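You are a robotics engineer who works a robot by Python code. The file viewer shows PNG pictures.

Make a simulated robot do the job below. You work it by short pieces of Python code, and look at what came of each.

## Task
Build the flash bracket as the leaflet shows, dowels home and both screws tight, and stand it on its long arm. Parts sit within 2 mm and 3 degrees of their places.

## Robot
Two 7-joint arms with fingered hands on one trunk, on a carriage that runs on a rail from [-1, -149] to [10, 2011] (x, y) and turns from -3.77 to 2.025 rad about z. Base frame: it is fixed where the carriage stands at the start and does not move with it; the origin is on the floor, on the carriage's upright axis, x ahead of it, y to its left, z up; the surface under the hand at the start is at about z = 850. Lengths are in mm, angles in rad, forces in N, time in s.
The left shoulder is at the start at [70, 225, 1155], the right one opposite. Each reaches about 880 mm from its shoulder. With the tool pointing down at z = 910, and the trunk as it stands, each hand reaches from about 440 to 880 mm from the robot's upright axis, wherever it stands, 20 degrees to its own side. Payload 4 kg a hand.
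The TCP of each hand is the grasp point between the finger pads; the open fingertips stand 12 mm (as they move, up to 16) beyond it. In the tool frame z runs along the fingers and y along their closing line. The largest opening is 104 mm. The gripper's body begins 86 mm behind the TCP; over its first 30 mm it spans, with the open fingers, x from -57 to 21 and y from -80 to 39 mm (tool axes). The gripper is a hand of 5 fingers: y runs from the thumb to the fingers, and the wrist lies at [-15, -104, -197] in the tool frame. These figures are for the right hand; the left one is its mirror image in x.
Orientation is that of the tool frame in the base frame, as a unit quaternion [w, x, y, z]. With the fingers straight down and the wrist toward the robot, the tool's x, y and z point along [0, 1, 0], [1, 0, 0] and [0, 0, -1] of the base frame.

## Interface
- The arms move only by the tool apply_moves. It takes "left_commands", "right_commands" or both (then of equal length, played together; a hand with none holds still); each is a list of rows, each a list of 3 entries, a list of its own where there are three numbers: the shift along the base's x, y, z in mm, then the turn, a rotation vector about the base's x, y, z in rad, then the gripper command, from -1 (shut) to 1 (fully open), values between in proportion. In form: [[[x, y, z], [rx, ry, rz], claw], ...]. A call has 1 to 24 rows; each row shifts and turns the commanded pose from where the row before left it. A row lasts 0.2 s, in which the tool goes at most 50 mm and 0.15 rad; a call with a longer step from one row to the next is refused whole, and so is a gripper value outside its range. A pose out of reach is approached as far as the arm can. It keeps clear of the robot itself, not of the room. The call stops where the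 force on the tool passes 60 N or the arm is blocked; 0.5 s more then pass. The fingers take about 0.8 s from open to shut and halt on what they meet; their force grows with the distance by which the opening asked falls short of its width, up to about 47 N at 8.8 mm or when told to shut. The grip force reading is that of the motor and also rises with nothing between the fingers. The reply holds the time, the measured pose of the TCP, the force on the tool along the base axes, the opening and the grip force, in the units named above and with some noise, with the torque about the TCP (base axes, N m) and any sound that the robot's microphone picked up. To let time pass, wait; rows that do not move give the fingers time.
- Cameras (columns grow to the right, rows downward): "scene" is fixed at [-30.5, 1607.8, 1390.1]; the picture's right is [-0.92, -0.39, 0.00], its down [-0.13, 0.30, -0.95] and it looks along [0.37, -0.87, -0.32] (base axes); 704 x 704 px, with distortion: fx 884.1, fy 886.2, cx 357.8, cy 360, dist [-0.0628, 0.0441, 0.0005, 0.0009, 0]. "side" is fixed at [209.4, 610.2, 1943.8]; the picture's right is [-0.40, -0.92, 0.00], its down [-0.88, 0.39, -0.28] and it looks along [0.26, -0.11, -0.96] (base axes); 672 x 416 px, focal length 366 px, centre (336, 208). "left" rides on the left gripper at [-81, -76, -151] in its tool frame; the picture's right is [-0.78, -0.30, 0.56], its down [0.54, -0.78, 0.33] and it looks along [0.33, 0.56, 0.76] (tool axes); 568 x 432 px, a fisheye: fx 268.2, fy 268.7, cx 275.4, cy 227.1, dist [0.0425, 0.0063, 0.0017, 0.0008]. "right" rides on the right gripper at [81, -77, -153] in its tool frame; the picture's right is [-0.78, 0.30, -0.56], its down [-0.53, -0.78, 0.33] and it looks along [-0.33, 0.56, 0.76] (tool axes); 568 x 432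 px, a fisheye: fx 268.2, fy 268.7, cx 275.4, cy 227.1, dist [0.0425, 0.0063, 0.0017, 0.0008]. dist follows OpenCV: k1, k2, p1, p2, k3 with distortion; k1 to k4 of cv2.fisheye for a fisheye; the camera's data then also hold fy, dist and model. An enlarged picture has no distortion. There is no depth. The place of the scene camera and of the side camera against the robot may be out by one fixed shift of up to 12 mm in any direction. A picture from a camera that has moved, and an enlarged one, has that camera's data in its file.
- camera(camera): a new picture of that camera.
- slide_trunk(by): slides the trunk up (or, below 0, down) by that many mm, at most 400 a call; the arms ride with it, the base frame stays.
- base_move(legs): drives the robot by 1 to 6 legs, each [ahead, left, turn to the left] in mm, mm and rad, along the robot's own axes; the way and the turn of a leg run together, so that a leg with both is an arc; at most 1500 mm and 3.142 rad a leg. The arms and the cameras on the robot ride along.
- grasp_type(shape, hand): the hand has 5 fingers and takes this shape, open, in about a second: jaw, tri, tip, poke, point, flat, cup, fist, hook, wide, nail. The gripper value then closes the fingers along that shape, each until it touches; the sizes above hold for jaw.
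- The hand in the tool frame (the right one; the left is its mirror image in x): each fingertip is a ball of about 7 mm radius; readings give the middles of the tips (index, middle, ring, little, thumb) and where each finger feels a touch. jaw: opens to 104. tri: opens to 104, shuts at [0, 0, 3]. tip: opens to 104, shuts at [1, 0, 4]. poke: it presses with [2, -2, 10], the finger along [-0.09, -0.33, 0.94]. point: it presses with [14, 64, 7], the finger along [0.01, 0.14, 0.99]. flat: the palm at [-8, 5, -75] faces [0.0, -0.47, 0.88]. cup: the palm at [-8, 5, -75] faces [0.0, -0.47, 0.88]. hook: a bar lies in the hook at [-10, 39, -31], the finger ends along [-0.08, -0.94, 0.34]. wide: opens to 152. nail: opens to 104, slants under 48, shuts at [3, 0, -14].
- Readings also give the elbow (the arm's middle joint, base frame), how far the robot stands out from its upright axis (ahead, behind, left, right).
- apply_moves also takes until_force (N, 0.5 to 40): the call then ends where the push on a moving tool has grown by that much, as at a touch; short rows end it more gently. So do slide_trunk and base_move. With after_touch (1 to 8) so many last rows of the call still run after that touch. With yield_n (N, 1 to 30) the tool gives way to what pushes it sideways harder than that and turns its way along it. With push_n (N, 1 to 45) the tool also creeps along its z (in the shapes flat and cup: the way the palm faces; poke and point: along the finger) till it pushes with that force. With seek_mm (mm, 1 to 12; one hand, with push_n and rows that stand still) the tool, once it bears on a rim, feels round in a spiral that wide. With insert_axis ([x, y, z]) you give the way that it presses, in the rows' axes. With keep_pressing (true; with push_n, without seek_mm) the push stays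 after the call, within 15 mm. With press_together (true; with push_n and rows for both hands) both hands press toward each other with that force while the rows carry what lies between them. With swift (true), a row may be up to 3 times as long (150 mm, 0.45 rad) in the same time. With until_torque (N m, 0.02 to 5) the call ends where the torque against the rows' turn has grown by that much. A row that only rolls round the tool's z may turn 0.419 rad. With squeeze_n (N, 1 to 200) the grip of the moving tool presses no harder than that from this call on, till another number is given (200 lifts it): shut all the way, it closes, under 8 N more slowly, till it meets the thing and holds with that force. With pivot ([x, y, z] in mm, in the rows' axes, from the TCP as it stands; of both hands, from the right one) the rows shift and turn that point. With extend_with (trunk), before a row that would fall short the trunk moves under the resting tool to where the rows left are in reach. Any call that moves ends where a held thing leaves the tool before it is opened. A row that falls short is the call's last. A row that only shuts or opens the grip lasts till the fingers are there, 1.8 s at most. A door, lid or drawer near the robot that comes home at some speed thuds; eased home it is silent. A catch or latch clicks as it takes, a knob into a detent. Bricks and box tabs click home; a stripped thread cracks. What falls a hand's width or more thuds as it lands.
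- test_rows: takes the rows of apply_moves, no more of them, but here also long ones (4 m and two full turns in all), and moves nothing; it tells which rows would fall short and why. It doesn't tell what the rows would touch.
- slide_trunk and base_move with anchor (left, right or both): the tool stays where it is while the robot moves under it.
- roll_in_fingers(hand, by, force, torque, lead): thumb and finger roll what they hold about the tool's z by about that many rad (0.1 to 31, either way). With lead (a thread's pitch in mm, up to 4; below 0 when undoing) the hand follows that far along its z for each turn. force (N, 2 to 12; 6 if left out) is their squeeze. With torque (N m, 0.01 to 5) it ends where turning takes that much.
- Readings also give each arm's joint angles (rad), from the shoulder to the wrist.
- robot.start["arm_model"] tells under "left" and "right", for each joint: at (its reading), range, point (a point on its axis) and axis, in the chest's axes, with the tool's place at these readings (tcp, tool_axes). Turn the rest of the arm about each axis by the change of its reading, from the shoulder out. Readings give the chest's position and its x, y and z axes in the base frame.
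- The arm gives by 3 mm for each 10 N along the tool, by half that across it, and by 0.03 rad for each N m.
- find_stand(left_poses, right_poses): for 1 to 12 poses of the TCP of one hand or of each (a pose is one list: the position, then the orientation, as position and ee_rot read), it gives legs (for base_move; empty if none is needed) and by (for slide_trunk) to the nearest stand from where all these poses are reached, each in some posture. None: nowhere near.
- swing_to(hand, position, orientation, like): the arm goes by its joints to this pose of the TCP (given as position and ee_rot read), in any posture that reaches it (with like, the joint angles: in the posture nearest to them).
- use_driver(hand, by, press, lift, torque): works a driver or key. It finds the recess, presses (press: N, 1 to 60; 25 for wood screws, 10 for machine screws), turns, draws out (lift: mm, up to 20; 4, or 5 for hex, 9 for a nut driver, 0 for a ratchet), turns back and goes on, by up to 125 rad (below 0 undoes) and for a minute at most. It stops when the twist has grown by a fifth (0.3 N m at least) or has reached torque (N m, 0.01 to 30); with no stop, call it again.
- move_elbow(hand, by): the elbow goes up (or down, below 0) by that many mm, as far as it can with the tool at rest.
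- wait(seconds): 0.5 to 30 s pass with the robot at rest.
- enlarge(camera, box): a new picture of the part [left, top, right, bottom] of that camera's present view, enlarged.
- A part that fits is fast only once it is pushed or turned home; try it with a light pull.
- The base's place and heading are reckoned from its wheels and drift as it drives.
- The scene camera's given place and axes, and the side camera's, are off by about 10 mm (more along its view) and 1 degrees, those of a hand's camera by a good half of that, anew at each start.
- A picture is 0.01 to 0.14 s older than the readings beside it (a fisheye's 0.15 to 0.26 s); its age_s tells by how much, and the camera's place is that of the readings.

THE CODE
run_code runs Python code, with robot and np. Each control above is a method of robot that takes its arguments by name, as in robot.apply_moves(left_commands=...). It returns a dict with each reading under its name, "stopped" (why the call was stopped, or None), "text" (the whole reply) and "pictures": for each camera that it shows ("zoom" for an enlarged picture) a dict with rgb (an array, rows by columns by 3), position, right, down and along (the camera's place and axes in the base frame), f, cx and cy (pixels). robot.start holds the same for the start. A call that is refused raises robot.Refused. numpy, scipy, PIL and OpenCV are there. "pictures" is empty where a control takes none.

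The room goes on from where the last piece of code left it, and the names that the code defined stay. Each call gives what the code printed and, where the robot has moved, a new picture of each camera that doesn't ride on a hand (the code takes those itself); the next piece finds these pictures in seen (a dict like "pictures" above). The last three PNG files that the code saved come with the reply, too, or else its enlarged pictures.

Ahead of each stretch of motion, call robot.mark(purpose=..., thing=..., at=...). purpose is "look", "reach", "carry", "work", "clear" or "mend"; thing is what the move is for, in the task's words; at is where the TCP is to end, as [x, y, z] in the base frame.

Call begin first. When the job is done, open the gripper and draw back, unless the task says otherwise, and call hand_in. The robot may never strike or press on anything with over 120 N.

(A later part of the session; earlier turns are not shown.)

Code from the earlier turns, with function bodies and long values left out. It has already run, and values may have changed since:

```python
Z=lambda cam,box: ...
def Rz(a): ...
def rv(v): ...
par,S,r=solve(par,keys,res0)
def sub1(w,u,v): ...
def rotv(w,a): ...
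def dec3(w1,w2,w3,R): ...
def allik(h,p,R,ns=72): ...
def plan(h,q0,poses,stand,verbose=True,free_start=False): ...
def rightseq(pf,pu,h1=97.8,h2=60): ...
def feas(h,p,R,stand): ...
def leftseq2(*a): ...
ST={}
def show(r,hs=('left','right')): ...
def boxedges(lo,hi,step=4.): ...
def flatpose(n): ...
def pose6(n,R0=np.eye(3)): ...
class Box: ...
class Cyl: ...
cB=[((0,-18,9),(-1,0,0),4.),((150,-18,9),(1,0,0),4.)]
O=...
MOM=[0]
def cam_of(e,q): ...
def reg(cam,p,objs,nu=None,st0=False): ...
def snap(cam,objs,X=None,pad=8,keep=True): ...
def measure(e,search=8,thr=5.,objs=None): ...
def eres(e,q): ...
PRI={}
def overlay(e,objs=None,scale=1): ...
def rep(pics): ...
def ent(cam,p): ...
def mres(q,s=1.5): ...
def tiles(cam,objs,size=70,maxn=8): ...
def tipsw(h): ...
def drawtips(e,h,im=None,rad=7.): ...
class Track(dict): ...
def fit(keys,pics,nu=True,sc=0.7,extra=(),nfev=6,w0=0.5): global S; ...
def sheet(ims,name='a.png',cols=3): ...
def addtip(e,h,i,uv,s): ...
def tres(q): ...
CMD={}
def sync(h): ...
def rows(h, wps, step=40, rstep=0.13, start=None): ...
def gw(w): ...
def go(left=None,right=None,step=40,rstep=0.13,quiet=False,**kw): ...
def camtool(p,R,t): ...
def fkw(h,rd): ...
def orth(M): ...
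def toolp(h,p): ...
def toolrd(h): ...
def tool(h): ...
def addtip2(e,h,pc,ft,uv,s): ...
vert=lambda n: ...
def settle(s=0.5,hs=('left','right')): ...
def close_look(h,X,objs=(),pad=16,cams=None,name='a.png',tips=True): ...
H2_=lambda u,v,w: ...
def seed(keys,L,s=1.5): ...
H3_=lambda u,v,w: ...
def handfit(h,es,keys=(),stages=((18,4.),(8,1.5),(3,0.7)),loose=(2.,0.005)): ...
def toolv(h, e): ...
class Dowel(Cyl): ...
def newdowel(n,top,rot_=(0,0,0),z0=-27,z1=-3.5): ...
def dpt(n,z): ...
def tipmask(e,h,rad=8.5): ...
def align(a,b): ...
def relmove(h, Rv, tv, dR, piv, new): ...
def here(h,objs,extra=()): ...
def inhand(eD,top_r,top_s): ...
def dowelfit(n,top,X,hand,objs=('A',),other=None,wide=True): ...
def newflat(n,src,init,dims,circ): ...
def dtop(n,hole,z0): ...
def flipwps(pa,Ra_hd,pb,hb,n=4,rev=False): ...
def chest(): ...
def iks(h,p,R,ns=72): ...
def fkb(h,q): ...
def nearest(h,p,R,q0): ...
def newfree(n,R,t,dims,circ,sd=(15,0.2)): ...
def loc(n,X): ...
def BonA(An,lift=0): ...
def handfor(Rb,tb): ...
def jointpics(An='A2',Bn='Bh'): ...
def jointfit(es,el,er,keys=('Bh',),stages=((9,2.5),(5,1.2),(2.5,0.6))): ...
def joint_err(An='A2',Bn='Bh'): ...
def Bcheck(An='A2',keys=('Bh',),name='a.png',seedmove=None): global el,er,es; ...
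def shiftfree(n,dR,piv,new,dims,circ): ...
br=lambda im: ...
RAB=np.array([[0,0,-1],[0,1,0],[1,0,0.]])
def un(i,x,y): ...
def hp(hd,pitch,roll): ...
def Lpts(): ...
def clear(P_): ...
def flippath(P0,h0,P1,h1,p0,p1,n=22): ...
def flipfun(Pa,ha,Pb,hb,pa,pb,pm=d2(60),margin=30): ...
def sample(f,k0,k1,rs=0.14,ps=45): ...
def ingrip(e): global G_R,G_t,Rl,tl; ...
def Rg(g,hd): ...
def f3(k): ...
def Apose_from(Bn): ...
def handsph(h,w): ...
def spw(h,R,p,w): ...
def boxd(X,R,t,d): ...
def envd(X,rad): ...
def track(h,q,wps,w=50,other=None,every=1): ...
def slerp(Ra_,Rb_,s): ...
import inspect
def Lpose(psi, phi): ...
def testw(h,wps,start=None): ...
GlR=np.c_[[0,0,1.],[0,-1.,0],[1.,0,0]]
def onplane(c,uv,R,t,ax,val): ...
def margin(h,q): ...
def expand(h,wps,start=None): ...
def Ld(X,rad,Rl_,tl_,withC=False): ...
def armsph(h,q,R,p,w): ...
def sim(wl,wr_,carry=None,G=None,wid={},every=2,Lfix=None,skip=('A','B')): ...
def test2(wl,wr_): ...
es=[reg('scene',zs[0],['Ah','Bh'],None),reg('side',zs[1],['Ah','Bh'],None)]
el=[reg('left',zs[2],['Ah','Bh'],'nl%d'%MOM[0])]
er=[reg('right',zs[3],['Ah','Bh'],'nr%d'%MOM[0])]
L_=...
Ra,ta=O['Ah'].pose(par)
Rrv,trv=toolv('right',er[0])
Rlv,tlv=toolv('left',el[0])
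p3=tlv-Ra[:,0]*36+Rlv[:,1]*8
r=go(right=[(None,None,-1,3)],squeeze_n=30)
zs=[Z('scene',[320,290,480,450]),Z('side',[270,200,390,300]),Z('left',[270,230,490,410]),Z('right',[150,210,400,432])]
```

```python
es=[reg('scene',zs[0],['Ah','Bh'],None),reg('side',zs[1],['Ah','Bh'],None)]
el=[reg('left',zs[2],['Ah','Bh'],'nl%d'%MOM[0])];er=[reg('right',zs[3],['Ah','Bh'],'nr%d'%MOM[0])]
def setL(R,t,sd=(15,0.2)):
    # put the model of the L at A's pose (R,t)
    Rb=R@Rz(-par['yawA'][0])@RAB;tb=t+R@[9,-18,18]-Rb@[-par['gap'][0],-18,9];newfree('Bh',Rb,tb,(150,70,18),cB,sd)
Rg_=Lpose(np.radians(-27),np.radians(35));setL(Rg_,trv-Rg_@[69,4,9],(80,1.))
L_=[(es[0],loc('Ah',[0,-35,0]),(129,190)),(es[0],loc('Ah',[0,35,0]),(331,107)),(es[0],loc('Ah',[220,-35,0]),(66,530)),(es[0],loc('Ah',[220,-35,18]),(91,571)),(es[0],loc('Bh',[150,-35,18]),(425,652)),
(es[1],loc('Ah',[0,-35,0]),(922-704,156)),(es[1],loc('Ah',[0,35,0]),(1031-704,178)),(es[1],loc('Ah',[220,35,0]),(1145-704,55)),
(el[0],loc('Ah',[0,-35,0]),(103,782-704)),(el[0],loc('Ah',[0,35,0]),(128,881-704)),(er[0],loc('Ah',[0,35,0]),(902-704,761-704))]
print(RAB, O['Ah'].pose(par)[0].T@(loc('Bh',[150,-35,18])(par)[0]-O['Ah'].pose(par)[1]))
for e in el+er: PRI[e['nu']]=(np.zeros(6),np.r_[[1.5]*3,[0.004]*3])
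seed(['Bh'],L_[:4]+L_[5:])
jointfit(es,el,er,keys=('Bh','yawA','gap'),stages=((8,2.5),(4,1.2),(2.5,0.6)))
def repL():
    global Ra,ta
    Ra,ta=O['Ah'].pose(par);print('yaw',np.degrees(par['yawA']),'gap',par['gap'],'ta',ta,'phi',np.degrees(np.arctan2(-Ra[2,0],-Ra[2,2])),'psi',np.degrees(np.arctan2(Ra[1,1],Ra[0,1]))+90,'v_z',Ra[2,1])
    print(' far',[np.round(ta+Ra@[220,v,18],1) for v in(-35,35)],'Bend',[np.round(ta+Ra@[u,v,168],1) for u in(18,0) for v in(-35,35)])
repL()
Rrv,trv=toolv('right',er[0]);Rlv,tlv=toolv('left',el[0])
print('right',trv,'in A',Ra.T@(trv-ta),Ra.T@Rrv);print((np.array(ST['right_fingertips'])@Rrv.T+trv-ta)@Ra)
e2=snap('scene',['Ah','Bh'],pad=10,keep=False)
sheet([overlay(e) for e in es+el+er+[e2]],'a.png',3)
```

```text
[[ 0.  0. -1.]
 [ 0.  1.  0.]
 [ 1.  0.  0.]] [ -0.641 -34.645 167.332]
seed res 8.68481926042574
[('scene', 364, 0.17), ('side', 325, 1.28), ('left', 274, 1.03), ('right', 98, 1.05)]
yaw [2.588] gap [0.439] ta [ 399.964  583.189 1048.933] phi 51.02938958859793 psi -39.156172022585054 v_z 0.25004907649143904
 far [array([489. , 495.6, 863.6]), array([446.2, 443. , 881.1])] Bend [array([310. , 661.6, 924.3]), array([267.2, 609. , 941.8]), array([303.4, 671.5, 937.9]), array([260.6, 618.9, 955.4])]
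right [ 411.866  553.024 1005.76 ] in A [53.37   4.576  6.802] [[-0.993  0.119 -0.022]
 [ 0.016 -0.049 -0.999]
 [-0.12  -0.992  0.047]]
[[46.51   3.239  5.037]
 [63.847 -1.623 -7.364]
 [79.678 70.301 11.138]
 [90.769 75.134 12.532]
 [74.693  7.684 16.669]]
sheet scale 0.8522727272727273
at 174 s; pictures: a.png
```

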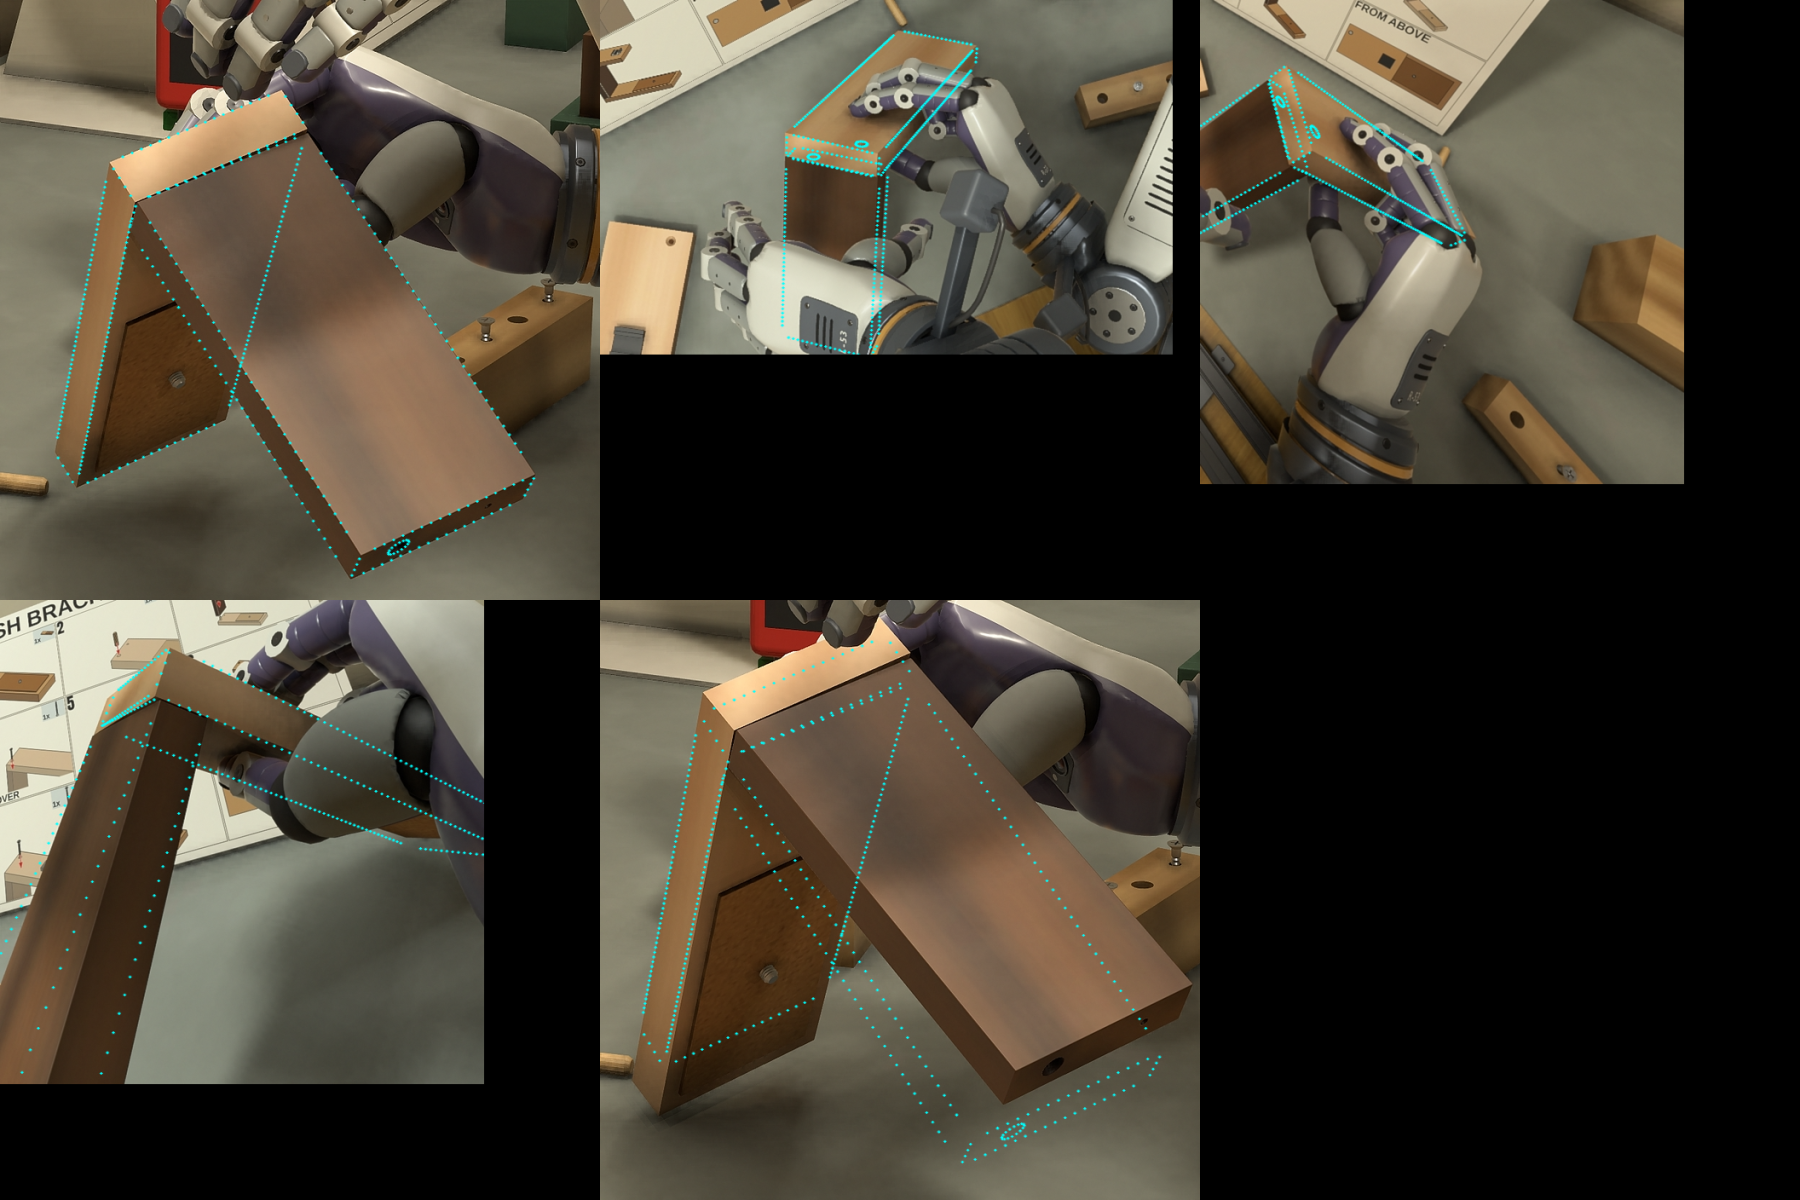

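```python
def grabL(hl=True,hr=True,n=3,size=130):
    global es,el,er
    es=[snap('scene',['Ah','Bh'],pad=14),snap('side',['Ah','Bh'],pad=12)]
    el=tiles('left',['Ah','Bh'],size=size,maxn=n) if hl else [];er=tiles('right',['Ah','Bh'],size=size,maxn=n) if hr else []
r=robot.camera(camera='scene');print(r['text'][:1500])
grabL()
sheet([overlay(e) for e in es+el+er],'a.png',3)
```

```text
taken
sheet scale 0.8522727272727273
at 182 s; pictures: a.png
```

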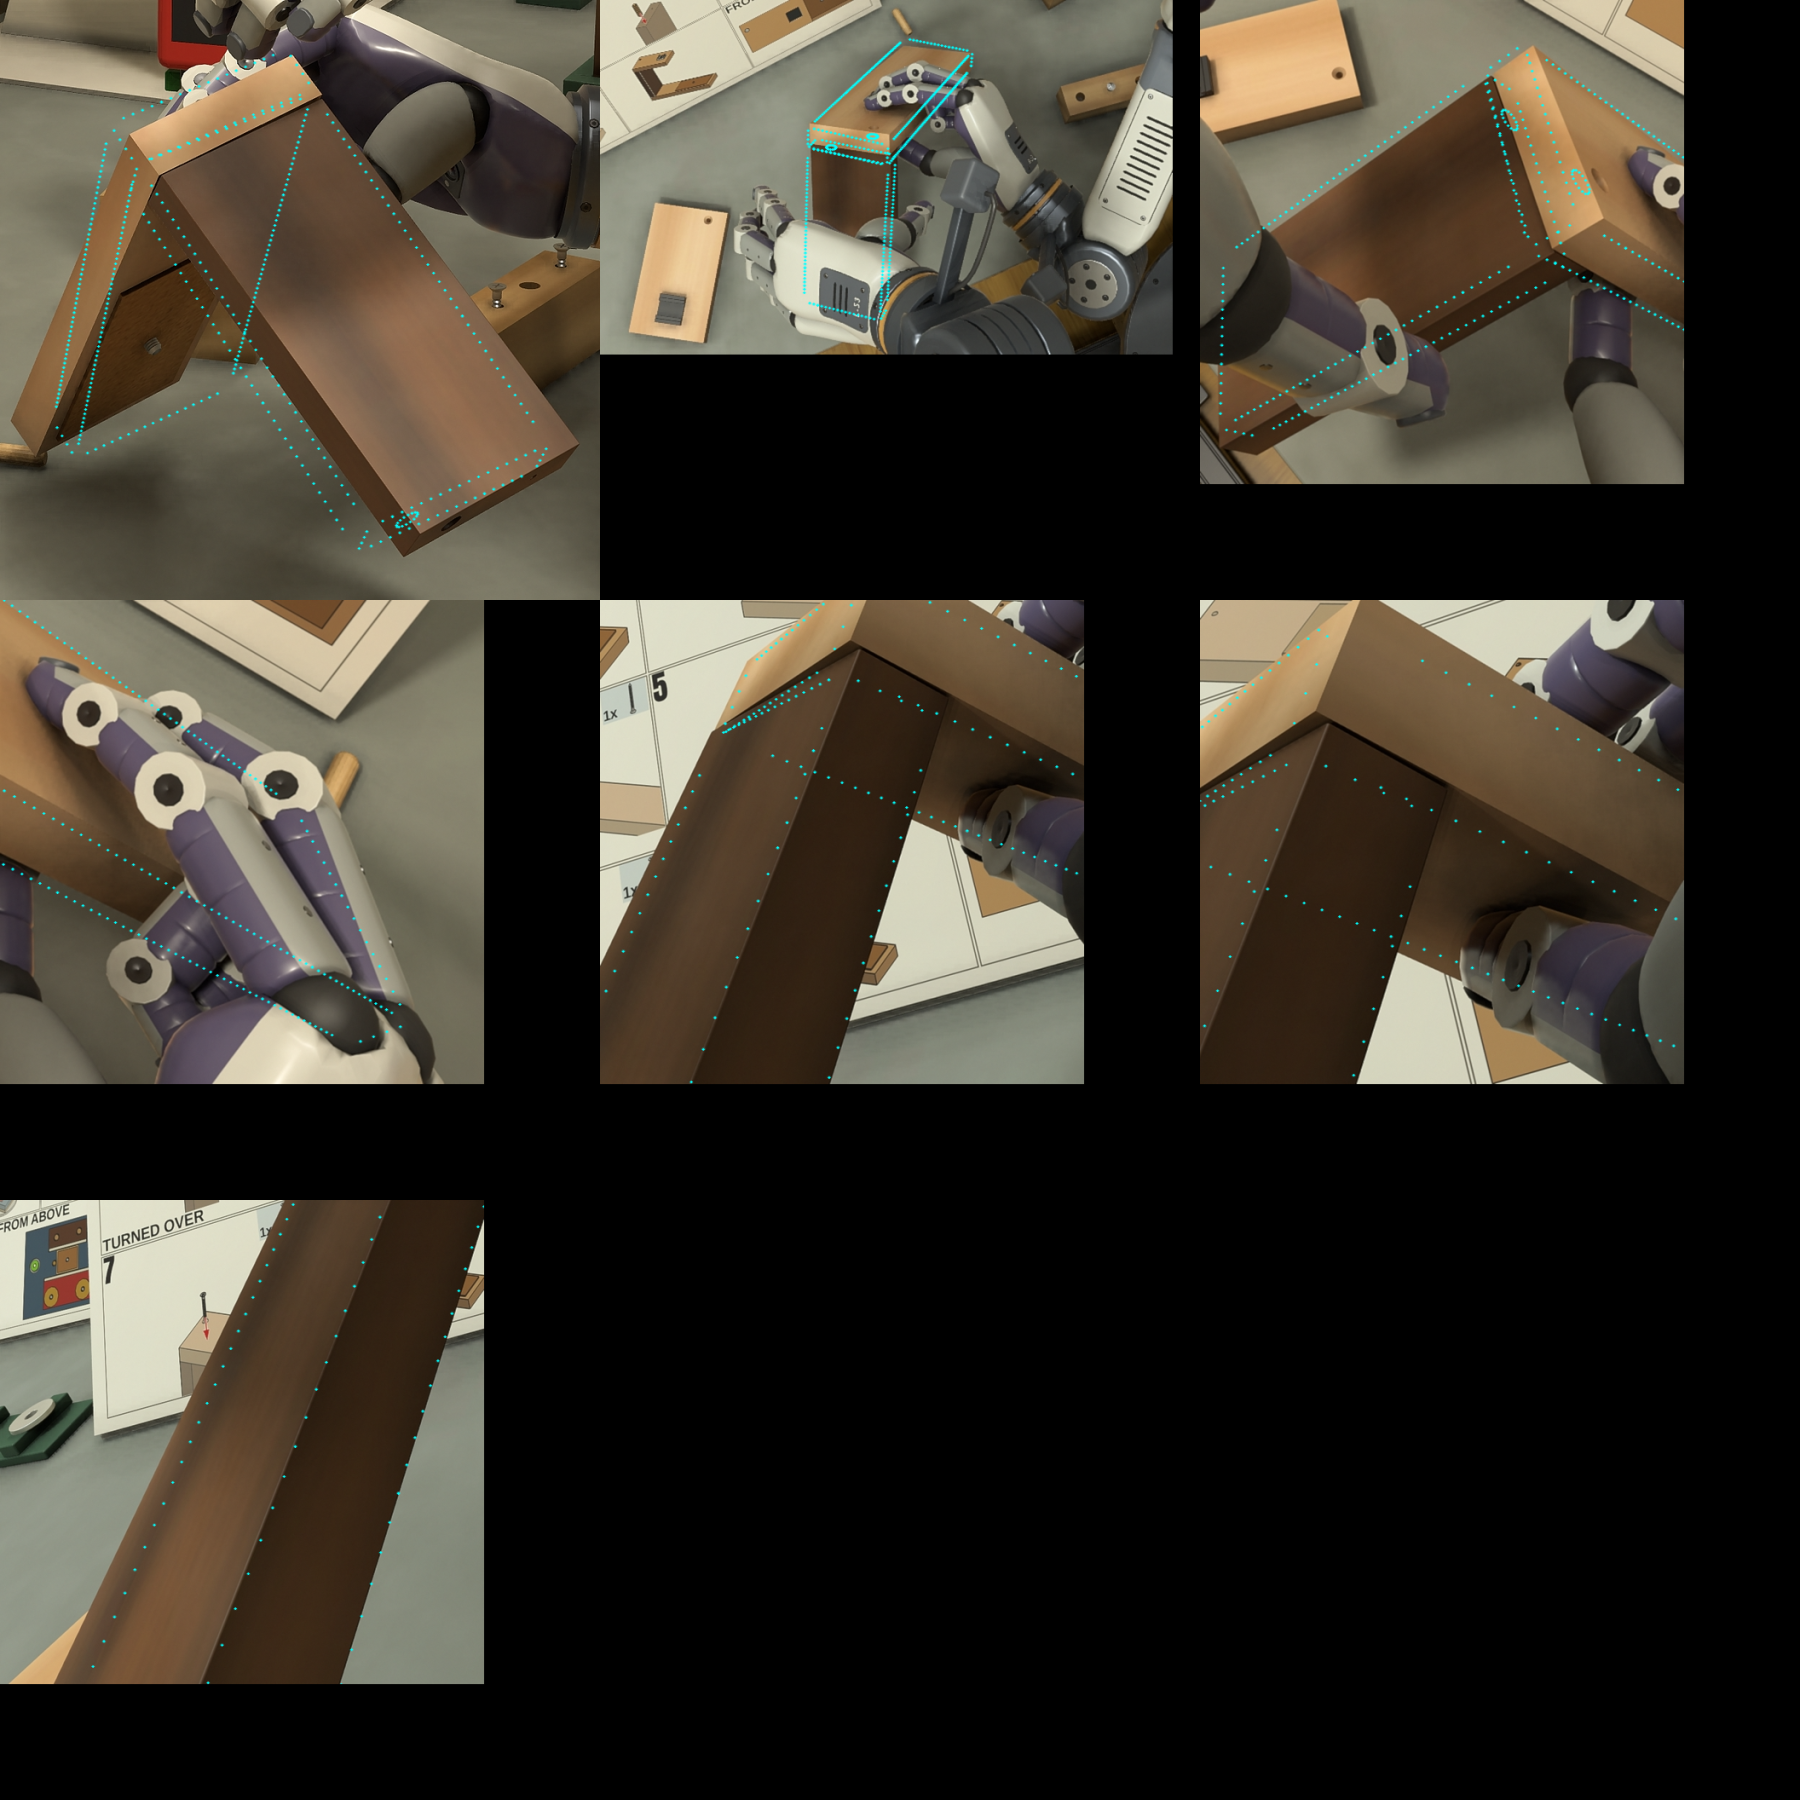

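```python
CMD['right']=(Rrv,trv+[0.5,-1,-1]);Rr0=Rrv
vr=Lpose(np.radians(-27),0)[:,1]
for p_,dphi,dpsi in(((415,593,985),-5,0),((415,593,985),-5,-6),((396,606,955),-12,0),((396,606,955),-12,-6)):
    R_=Rz(np.radians(dpsi))@rv(vr*np.radians(-dphi))@Rr0
    print(p_,dphi,dpsi,np.round(R_[:,1],2),testw('right',[(p_,R_)]).split('\n')[0][:200])
```

```text
(415, 593, 985) -5 0 [ 0.73 -0.37  0.58] right hand would fall short: row 1 (row 1: the arm would meet the robot's body; short by 11.0 mm and 0.017 rad; the last pose is in reach with the trunk moved by -50.0 mm; with extend_with the robot l
(415, 593, 985) -5 -6 [ 0.68 -0.45  0.58] right hand would fall short: row 1 (row 1: the arm would meet the robot's body; short by 19.0 mm and 0.052 rad; the last pose is in reach with the trunk moved by -150.0 mm; with extend_with the robot 
(396, 606, 955) -12 0 [ 0.66 -0.34  0.67] right hand would fall short: row 1 (row 1: the arm would meet the robot's body; short by 47.0 mm and 0.14 rad; the last pose is in reach with the trunk moved by -250.0 mm; with extend_with the robot l
(396, 606, 955) -12 -6 [ 0.62 -0.41  0.67] right hand would fall short: row 1 (row 1: the arm would meet the robot's body; short by 49.0 mm and 0.157 rad; no clear posture reaches the last pose from here; it does with the tool turned by [-0.10
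at 185 s; pictures: scene, side
```

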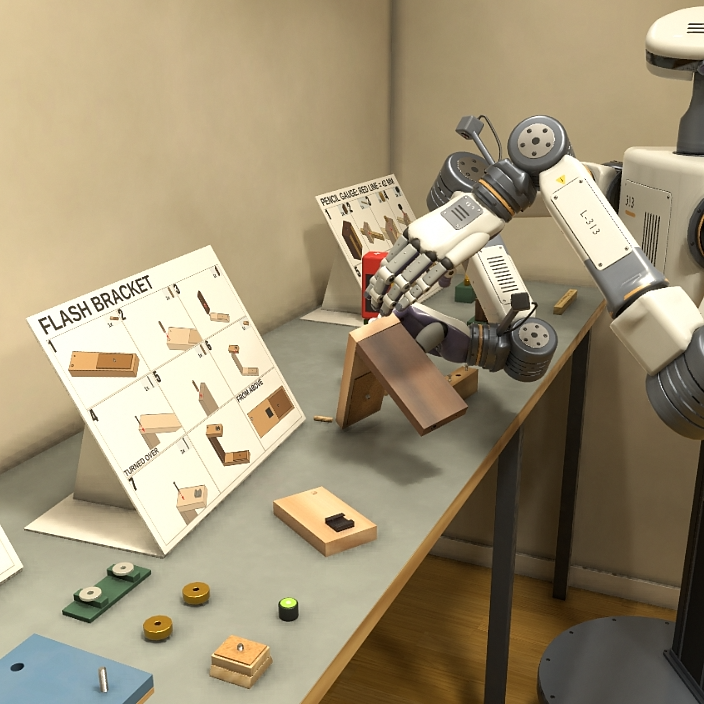

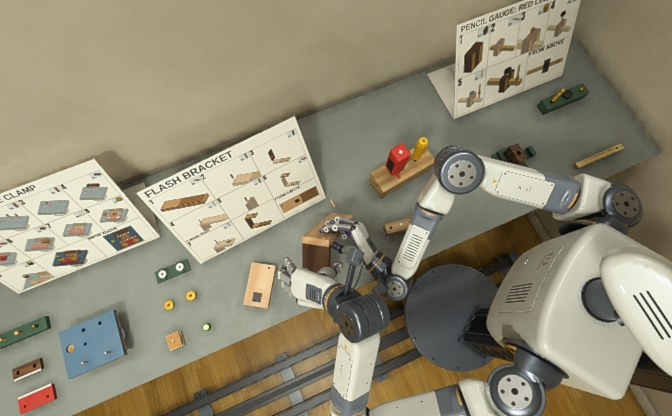

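```python
pd_=CMD['right'][1]+[-4,24,-6]
tx=testw('right',[(pd_,Rr0)]).split('\n')[0];print(tx[:200])
robot.mark(purpose='mend',thing='long arm',at=[float(x) for x in pd_])
if tx.startswith('every'):
    r=go(right=[(pd_,Rr0,-1,3)],squeeze_n=19)
    for i in range(6):
        r=robot.wait(seconds=0.5);print(r['t'],r['right_fingertips'][4],r['right_fingertips'][0][1],r['right_fingertips'][1][1],r['right_mean force'],r['right_gripper_force'])
    MOM[0]+=1;show(r)
```

```text
every row is in reach
t 188.1 stopped: None
right [408.6 574.5 997.6] y [ 0.77  -0.39   0.505] z [ 0.569  0.778 -0.266] F [0.2, -0.3, -3.5] T [0.0, -0.04, -0.01] w 8.5 g 19.3 q [1.651, -0.34, -2.18, 1.464, -2.857, 1.883, 0.021] elb [377.4, 245.6, 1168.3]
right_touch: [[7.9, 6.2, 4.0], [-7.6, 6.8, 4.1], -, -, [2.6, -10.6, 3.0]] | right joints allow a turn about the tool's z of: [3.84, -0.175] | stops so far: 1, the hardest at 65 N
right off cmd [ 0.683 -1.055 -1.043] [-0.005 -0.001 -0.001]
189.3 [1.3, -15.1, 2.4] 10.0 12.2 [-0.16, 0.26, -3.08] 18.8
190.1 [1.3, -15.1, 2.4] 10.0 12.2 [0.22, 0.05, -2.98] 19.2
190.9 [0.1, -16.5, 3.2] 9.9 13.1 [0.15, 0.2, -2.94] 19.0
191.7 [0.8, -15.1, 2.9] 9.9 13.1 [0.41, 0.11, -3.29] 18.8
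192.5 [0.8, -15.1, 2.9] 10.5 13.1 [0.11, -0.18, -3.23] 19.1
193.3 [0.8, -15.1, 2.9] 10.5 13.1 [-0.01, -0.01, -3.25] 19.2
t 193.3 stopped: None
left [ 337.2  608.3 1108.4] y [0.45  0.893 0.002] z [ 0.434 -0.217 -0.874] F [-0.6, 0.4, -0.1] T [-0.02, 0.0, -0.01] w 96.8 g 0.0 q [1.065, 0.869, -0.503, 2.135, 0.932, -1.787, 1.487] elb [-21.0, 671.7, 1061.1]
right [407.5 575.7 999.2] y [ 0.768 -0.392  0.506] z [ 0.571  0.777 -0.265] F [-0.2, -0.1, -2.6] T [-0.05, -0.05, 0.02] w 8.6 g 19.2 q [1.653, -0.34, -2.18, 1.461, -2.859, 1.881, 0.021] elb [377.4, 245.6, 1168.3]
left_mean force: [0.23, 0.18, -0.06] | right_mean force: [-0.01, -0.01, -3.25] | right_touch: [[9.1, 6.4, 4.7], [-8.2, 8.2, 4.3], -, -, [0.3, -11.4, 3.0]] | stops so far: 1, the hardest at 65 N
at 194 s; pictures: scene, side
```

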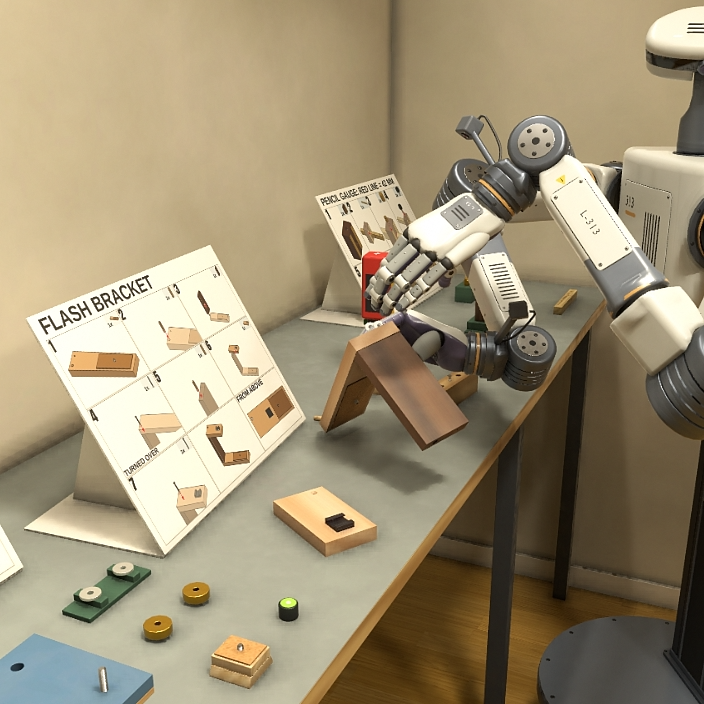

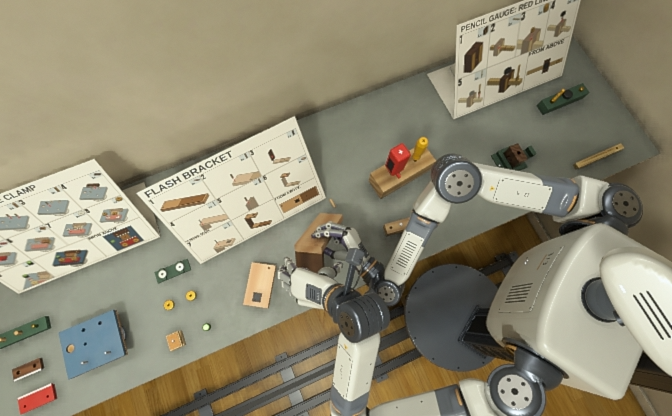

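```python
setL(rv(vr*np.radians(3))@Ra,ta+[-4,24,-6],(30,0.4))
grabL(size=150)
sheet([overlay(e) for e in es+el+er],'a.png',3)
```

```text
sheet scale 0.8522727272727273
at 200 s; pictures: a.png
```

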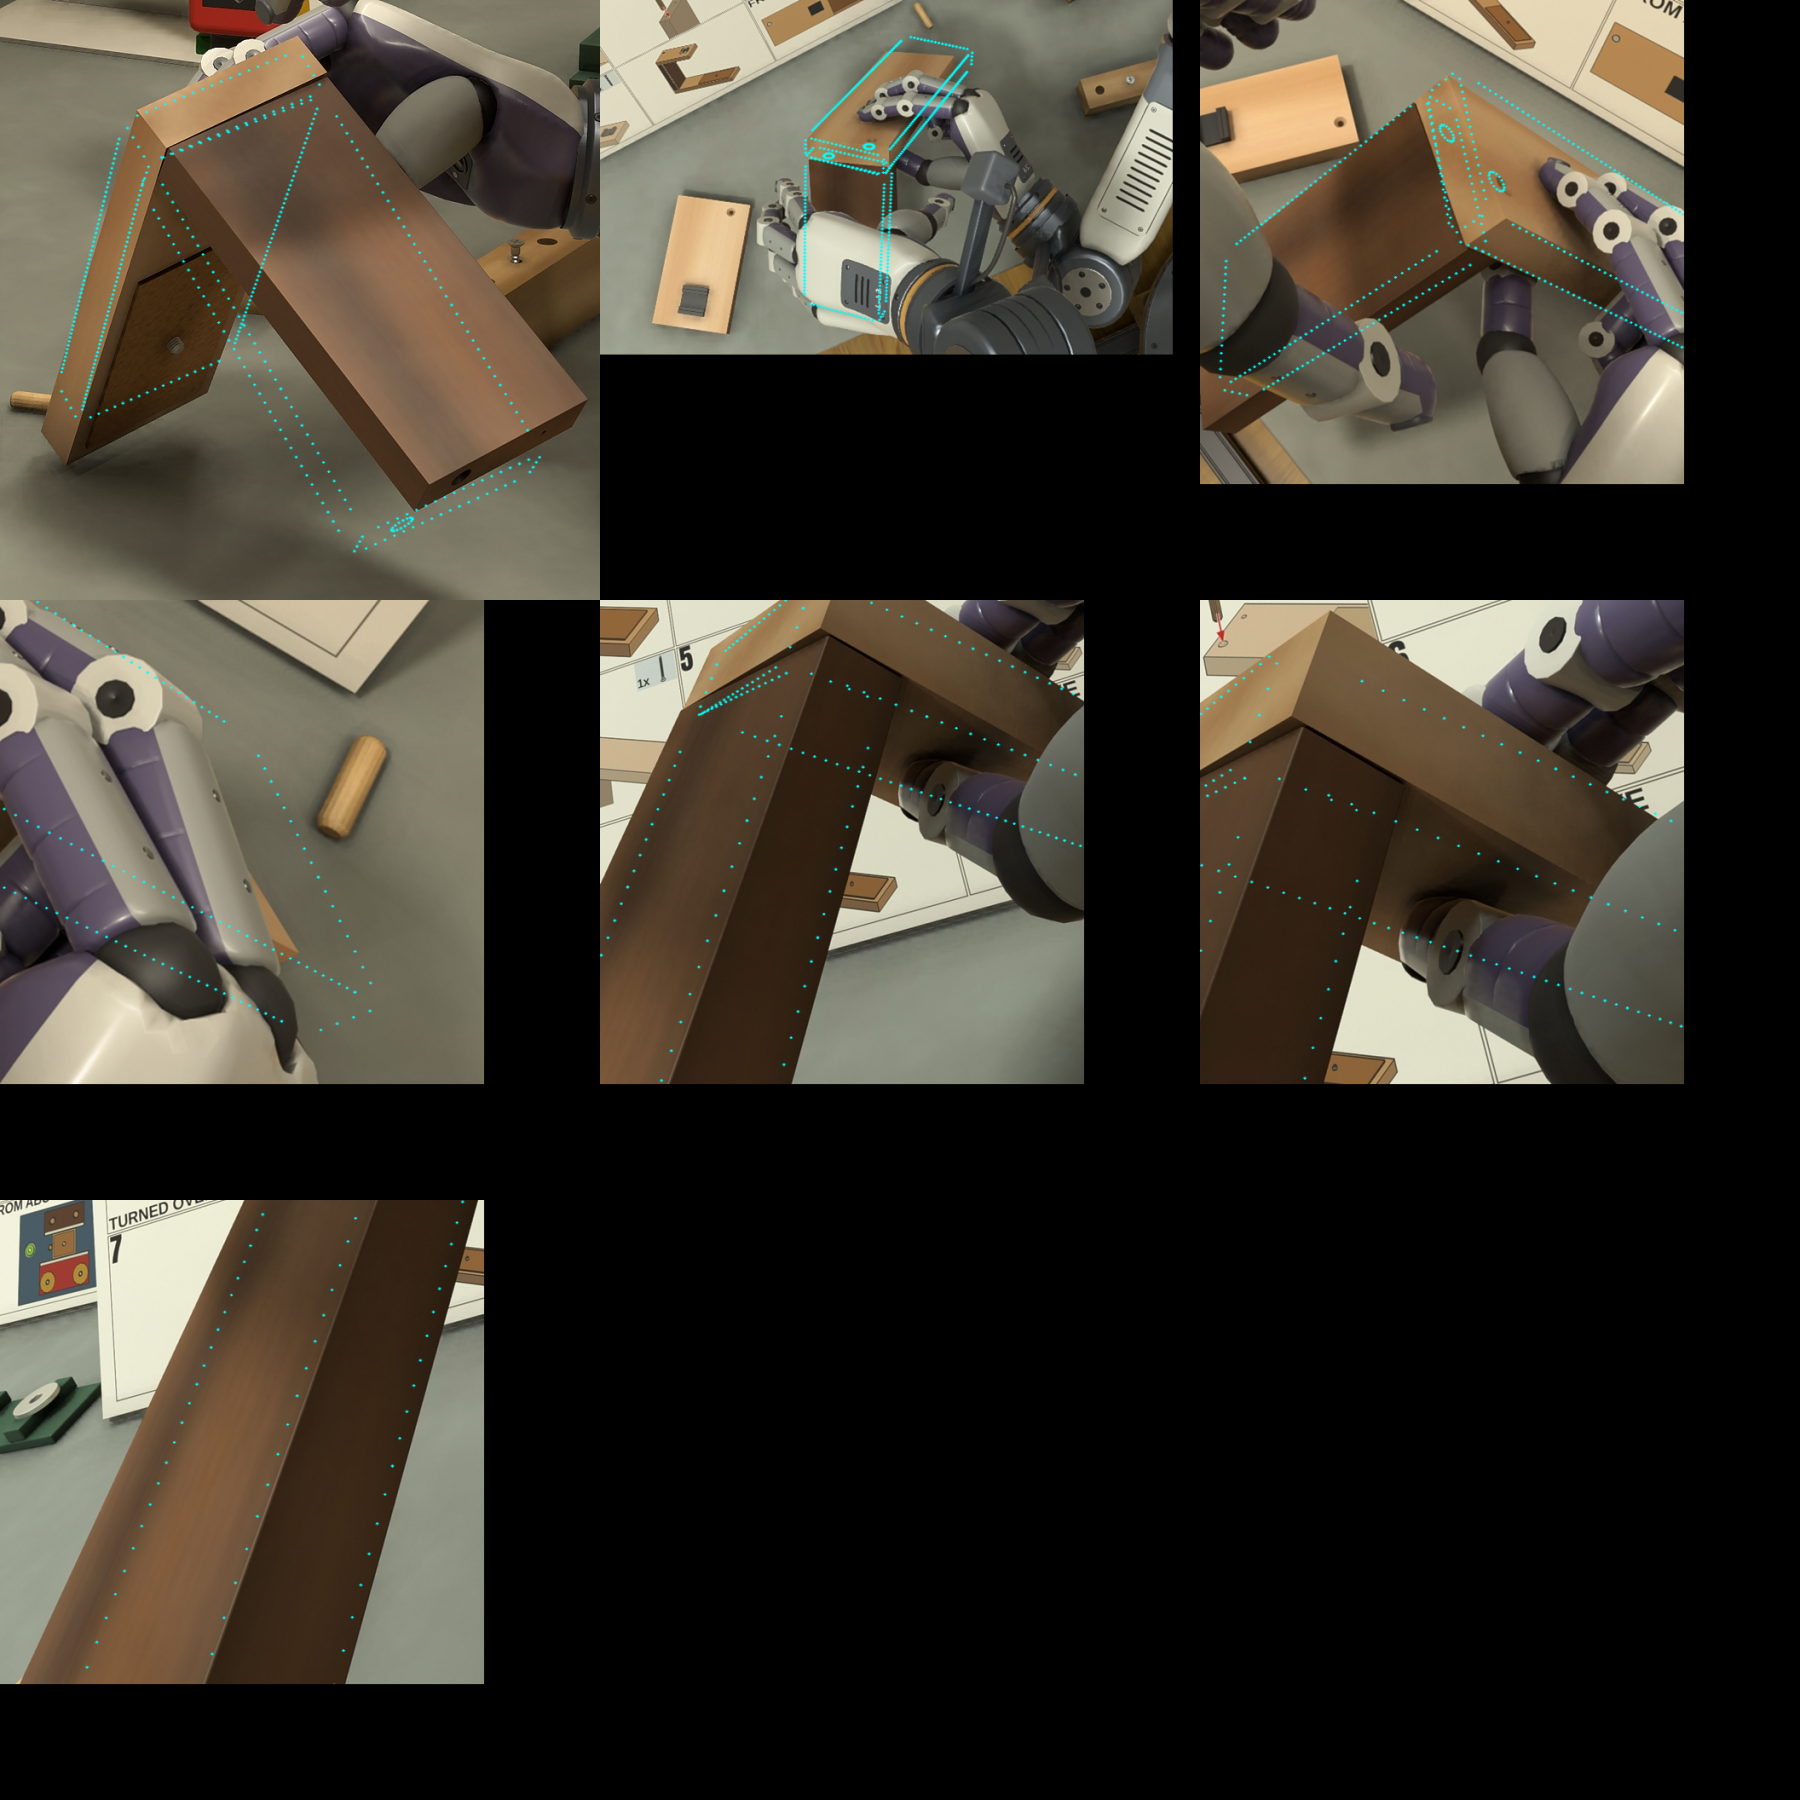

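```python
k=0.8522727272727273
def px(x,y,i,cols=3,T=600): return ((x-(i%cols)*T)/k,(y-(i//cols)*T)/k)
L_=[(es[0],loc('Ah',[0,-35,0]),px(138,110,0)),(es[0],loc('Ah',[0,35,0]),px(297,37,0)),(es[0],loc('Ah',[220,-35,0]),px(41,432,0)),(es[0],loc('Ah',[220,-35,18]),px(68,465,0)),(es[0],loc('Bh',[150,-35,18]),px(429,484,0)),(es[0],loc('Bh',[150,35,18]),px(587,399,0)),
(el[0],loc('Ah',[0,-35,0]),px(1448,76,2)),(el[0],loc('Ah',[0,35,0]),px(1505,219,2)),(er[1],loc('Ah',[0,35,0]),px(1331,611,5))]
for e in el+er: PRI[e['nu']]=(np.zeros(6),np.r_[[1.5]*3,[0.004]*3])
seed(['Bh'],L_)
jointfit(es,el,er,keys=('Bh','yawA','gap'),stages=((8,2.5),(4,1.2),(2.5,0.6)));repL()
Rrv,trv=toolv('right',er[0]);Rlv,tlv=toolv('left',el[0])
print('right',trv,'in A',Ra.T@(trv-ta),Ra.T@Rrv);print((np.array(ST['right_fingertips'])@Rrv.T+trv-ta)@Ra)
e2=snap('scene',['Ah','Bh'],pad=10,keep=False)
sheet([overlay(e) for e in es+el+er+[e2]],'a.png',3)
```

```text
seed res 6.950074647030135
[('scene', 375, 0.1), ('side', 315, 0.98), ('left', 240, 0.2), ('left', 23, 0.42), ('right', 128, 0.37), ('right', 84, 0.57), ('right', 54, 0.29)]
yaw [2.231] gap [0.261] ta [ 394.894  604.272 1047.01 ] phi 54.150450076625404 psi -31.436015266897357 v_z 0.22169008713983748
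 far [array([488.3, 538.1, 855.1]), array([452.7, 479.8, 870.6])] Bend [array([292.4, 677.5, 929.1]), array([256.8, 619.3, 944.6]), array([285.1, 685.8, 943.3]), array([249.5, 627.6, 958.8])]
right [407.613 575.986 999.419] in A [55.756  6.516  8.697] [[-0.992  0.094  0.083]
 [-0.079  0.048 -0.996]
 [-0.098 -0.994 -0.04 ]]
[[48.707  1.566 -2.765]
 [64.346  3.912 -3.789]
 [74.715 73.908 17.832]
 [85.844 79.878 19.773]
 [53.782  2.847 23.519]]
sheet scale 0.8522727272727273
at 202 s; pictures: a.png
```

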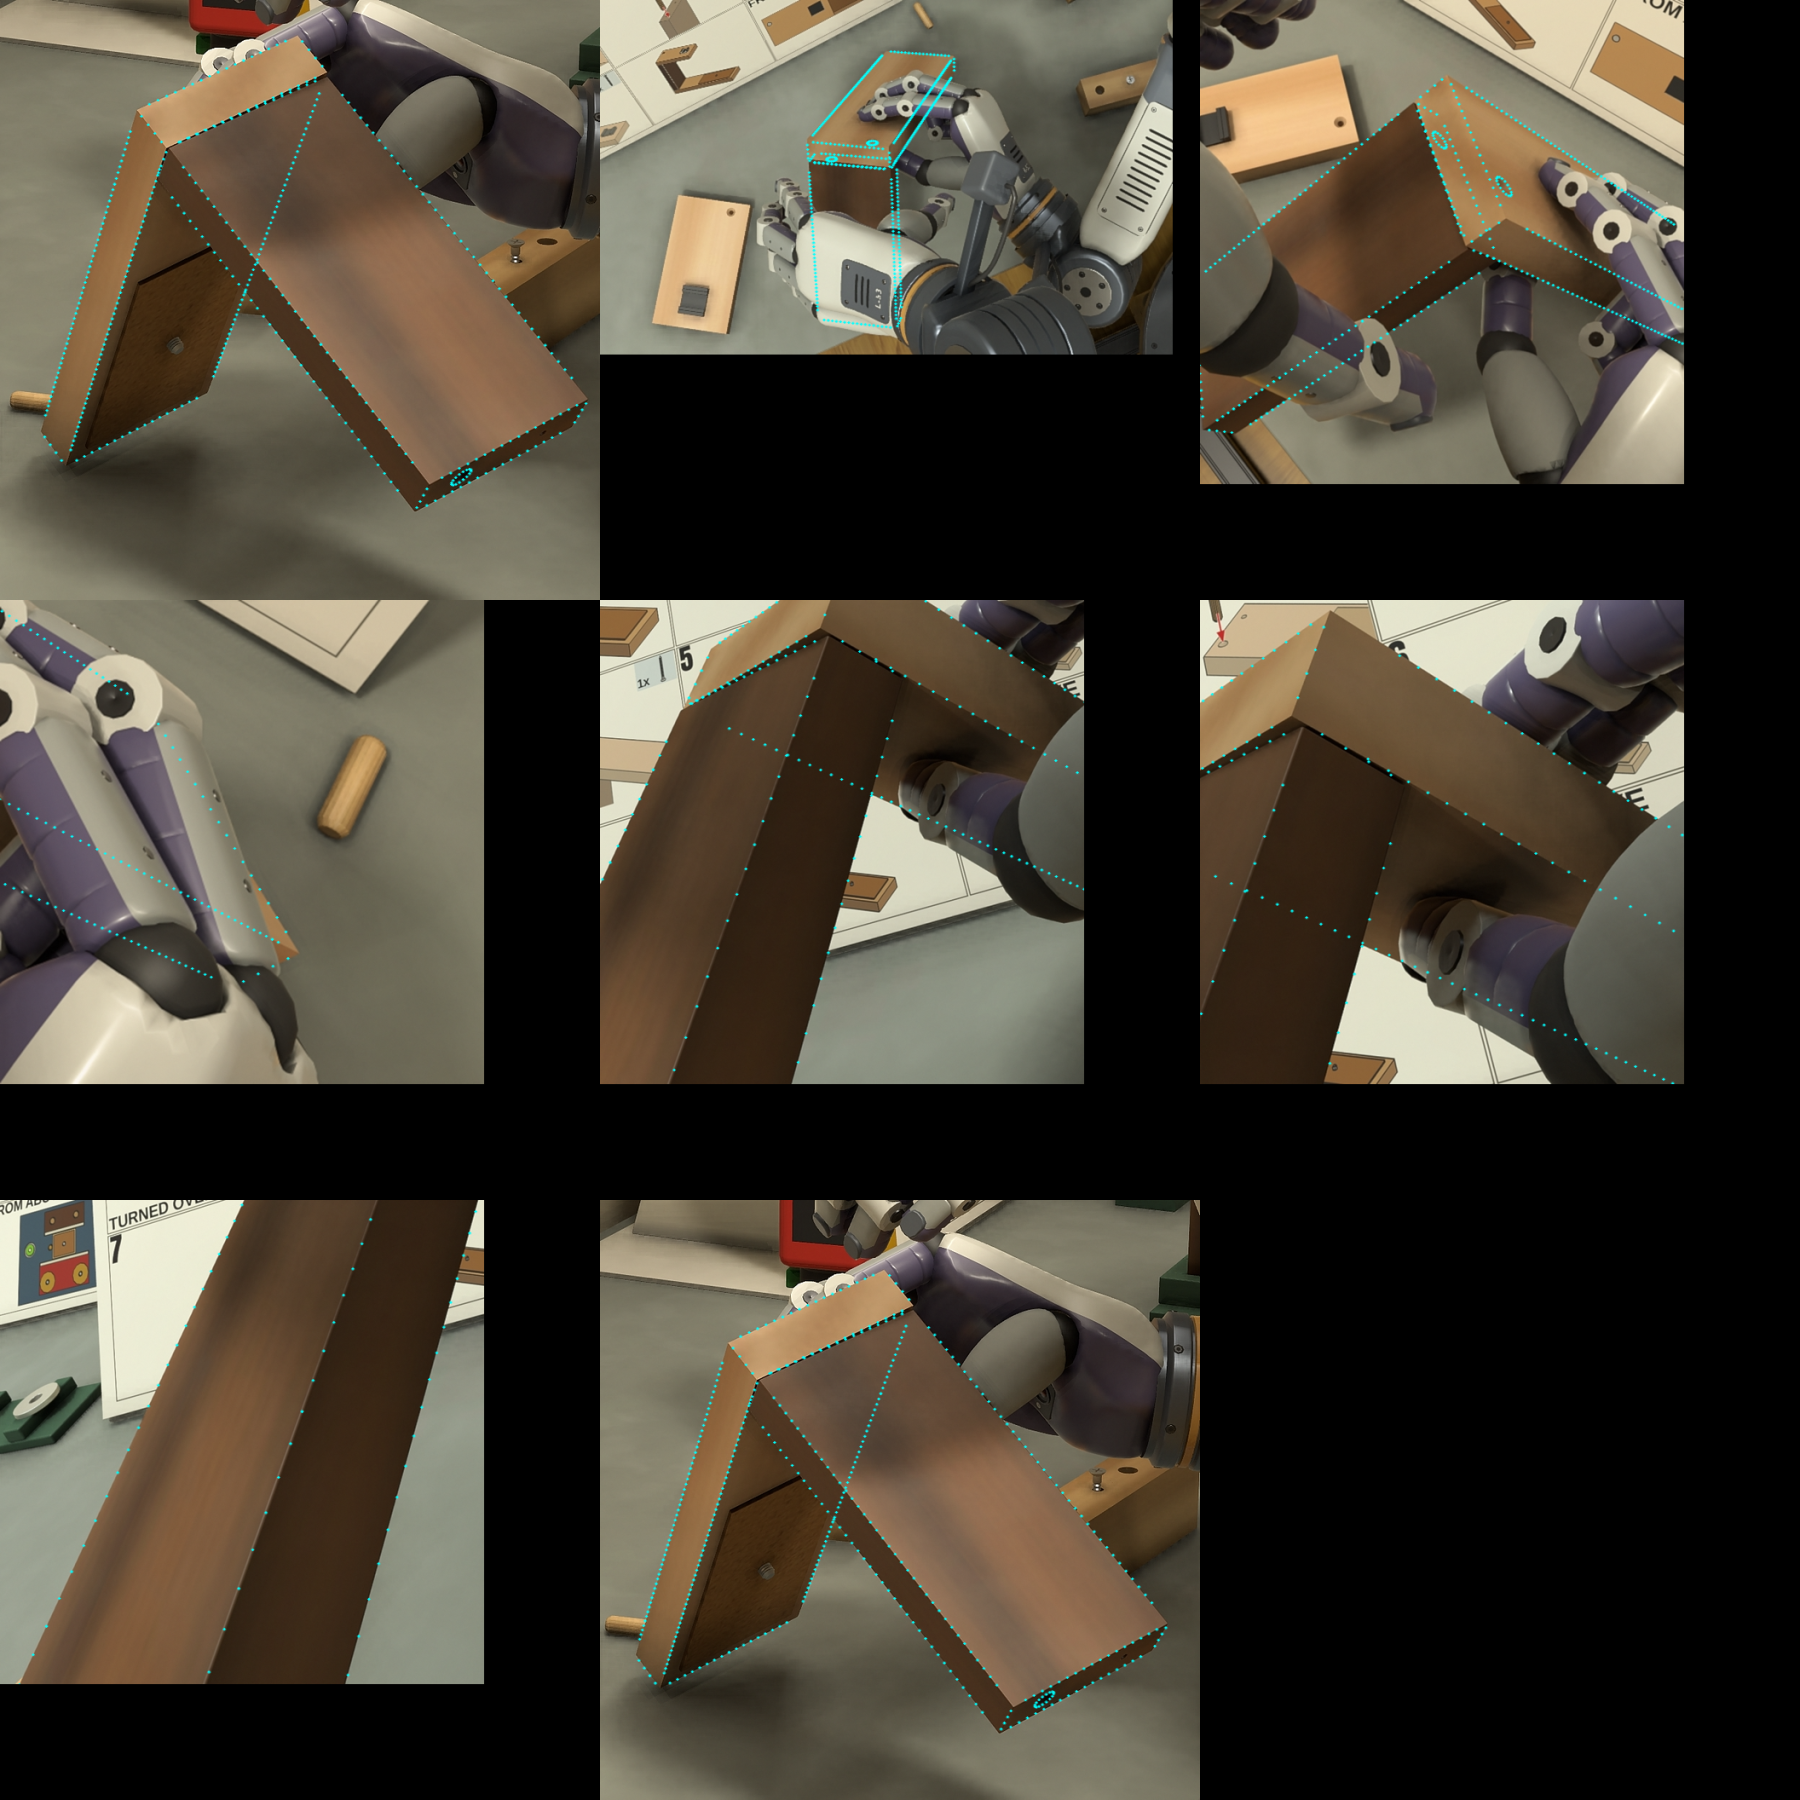

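```python
CMD['left']=(Rlv,tlv);CMD['right']=(Rrv,trv)
Rb_=Ra@Rz(-par['yawA'][0]);tb_=ta+Ra@[9,-18,18]-Rb_@[9,-18,18]   # A's frame as if square to B
Glt=np.array([7.5,0,63.]);RLg=Rb_@GlR;plg=tb_+Rb_@Glt;plpre=plg-RLg[:,2]*32
wl=[(plpre,RLg,gw(94),4),(plg,RLg,gw(92),3)]
Q=sim(wl,None,wid={'right':18},every=1);test2(wl,None);print(plg,RLg)
```

```text
1 hands 45 Lmin z 5.0
    l [ 338.  615. 1089.] [ 0.99  0.89 -0.47  2.12  0.96 -1.72  1.48] e0 elb [ -34.  670. 1048.] L (59, 59) {}
2 hands 42 Lmin z 5.0
    l [ 337.  621. 1070.] [ 0.92  0.92 -0.44  2.09  0.99 -1.65  1.46] e0 elb [ -49.  668. 1038.] L (44, 44) {}
3 hands 45 Lmin z 5.0
    l [ 337.  628. 1050.] [ 0.84  0.94 -0.41  2.06  1.03 -1.58  1.44] e0 elb [ -63.  665. 1029.] L (35, 30) {}
4 hands 45 Lmin z 5.0
    l [ 337.  634. 1030.] [ 0.77  0.96 -0.38  2.03  1.06 -1.51  1.41] e0 elb [ -75.  661. 1021.] L (36, 18) {}
5 hands 36 Lmin z 5.0
    l [ 341.  629. 1022.] [ 0.76  0.94 -0.4   2.03  1.04 -1.49  1.42] e0 elb [ -73.  659. 1016.] L (32, 11) {}
6 hands 28 Lmin z 5.0
    l [ 346.  625. 1013.] [ 0.75  0.93 -0.41  2.04  1.02 -1.48  1.43] e0 elb [ -71.  657. 1012.] L (31, 9) {}
7 hands 21 Lmin z 5.0
    l [ 350.  620. 1005.] [ 0.74  0.92 -0.42  2.04  0.99 -1.47  1.44] e0 elb [ -68.  655. 1007.] L (29, 8) {}
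7 rows: every row is in reach
[ 350.365  620.126 1004.558] [[-0.759  0.492  0.425]
 [ 0.312  0.849 -0.426]
 [-0.571 -0.191 -0.798]]
at 205 s; pictures: scene, side
```

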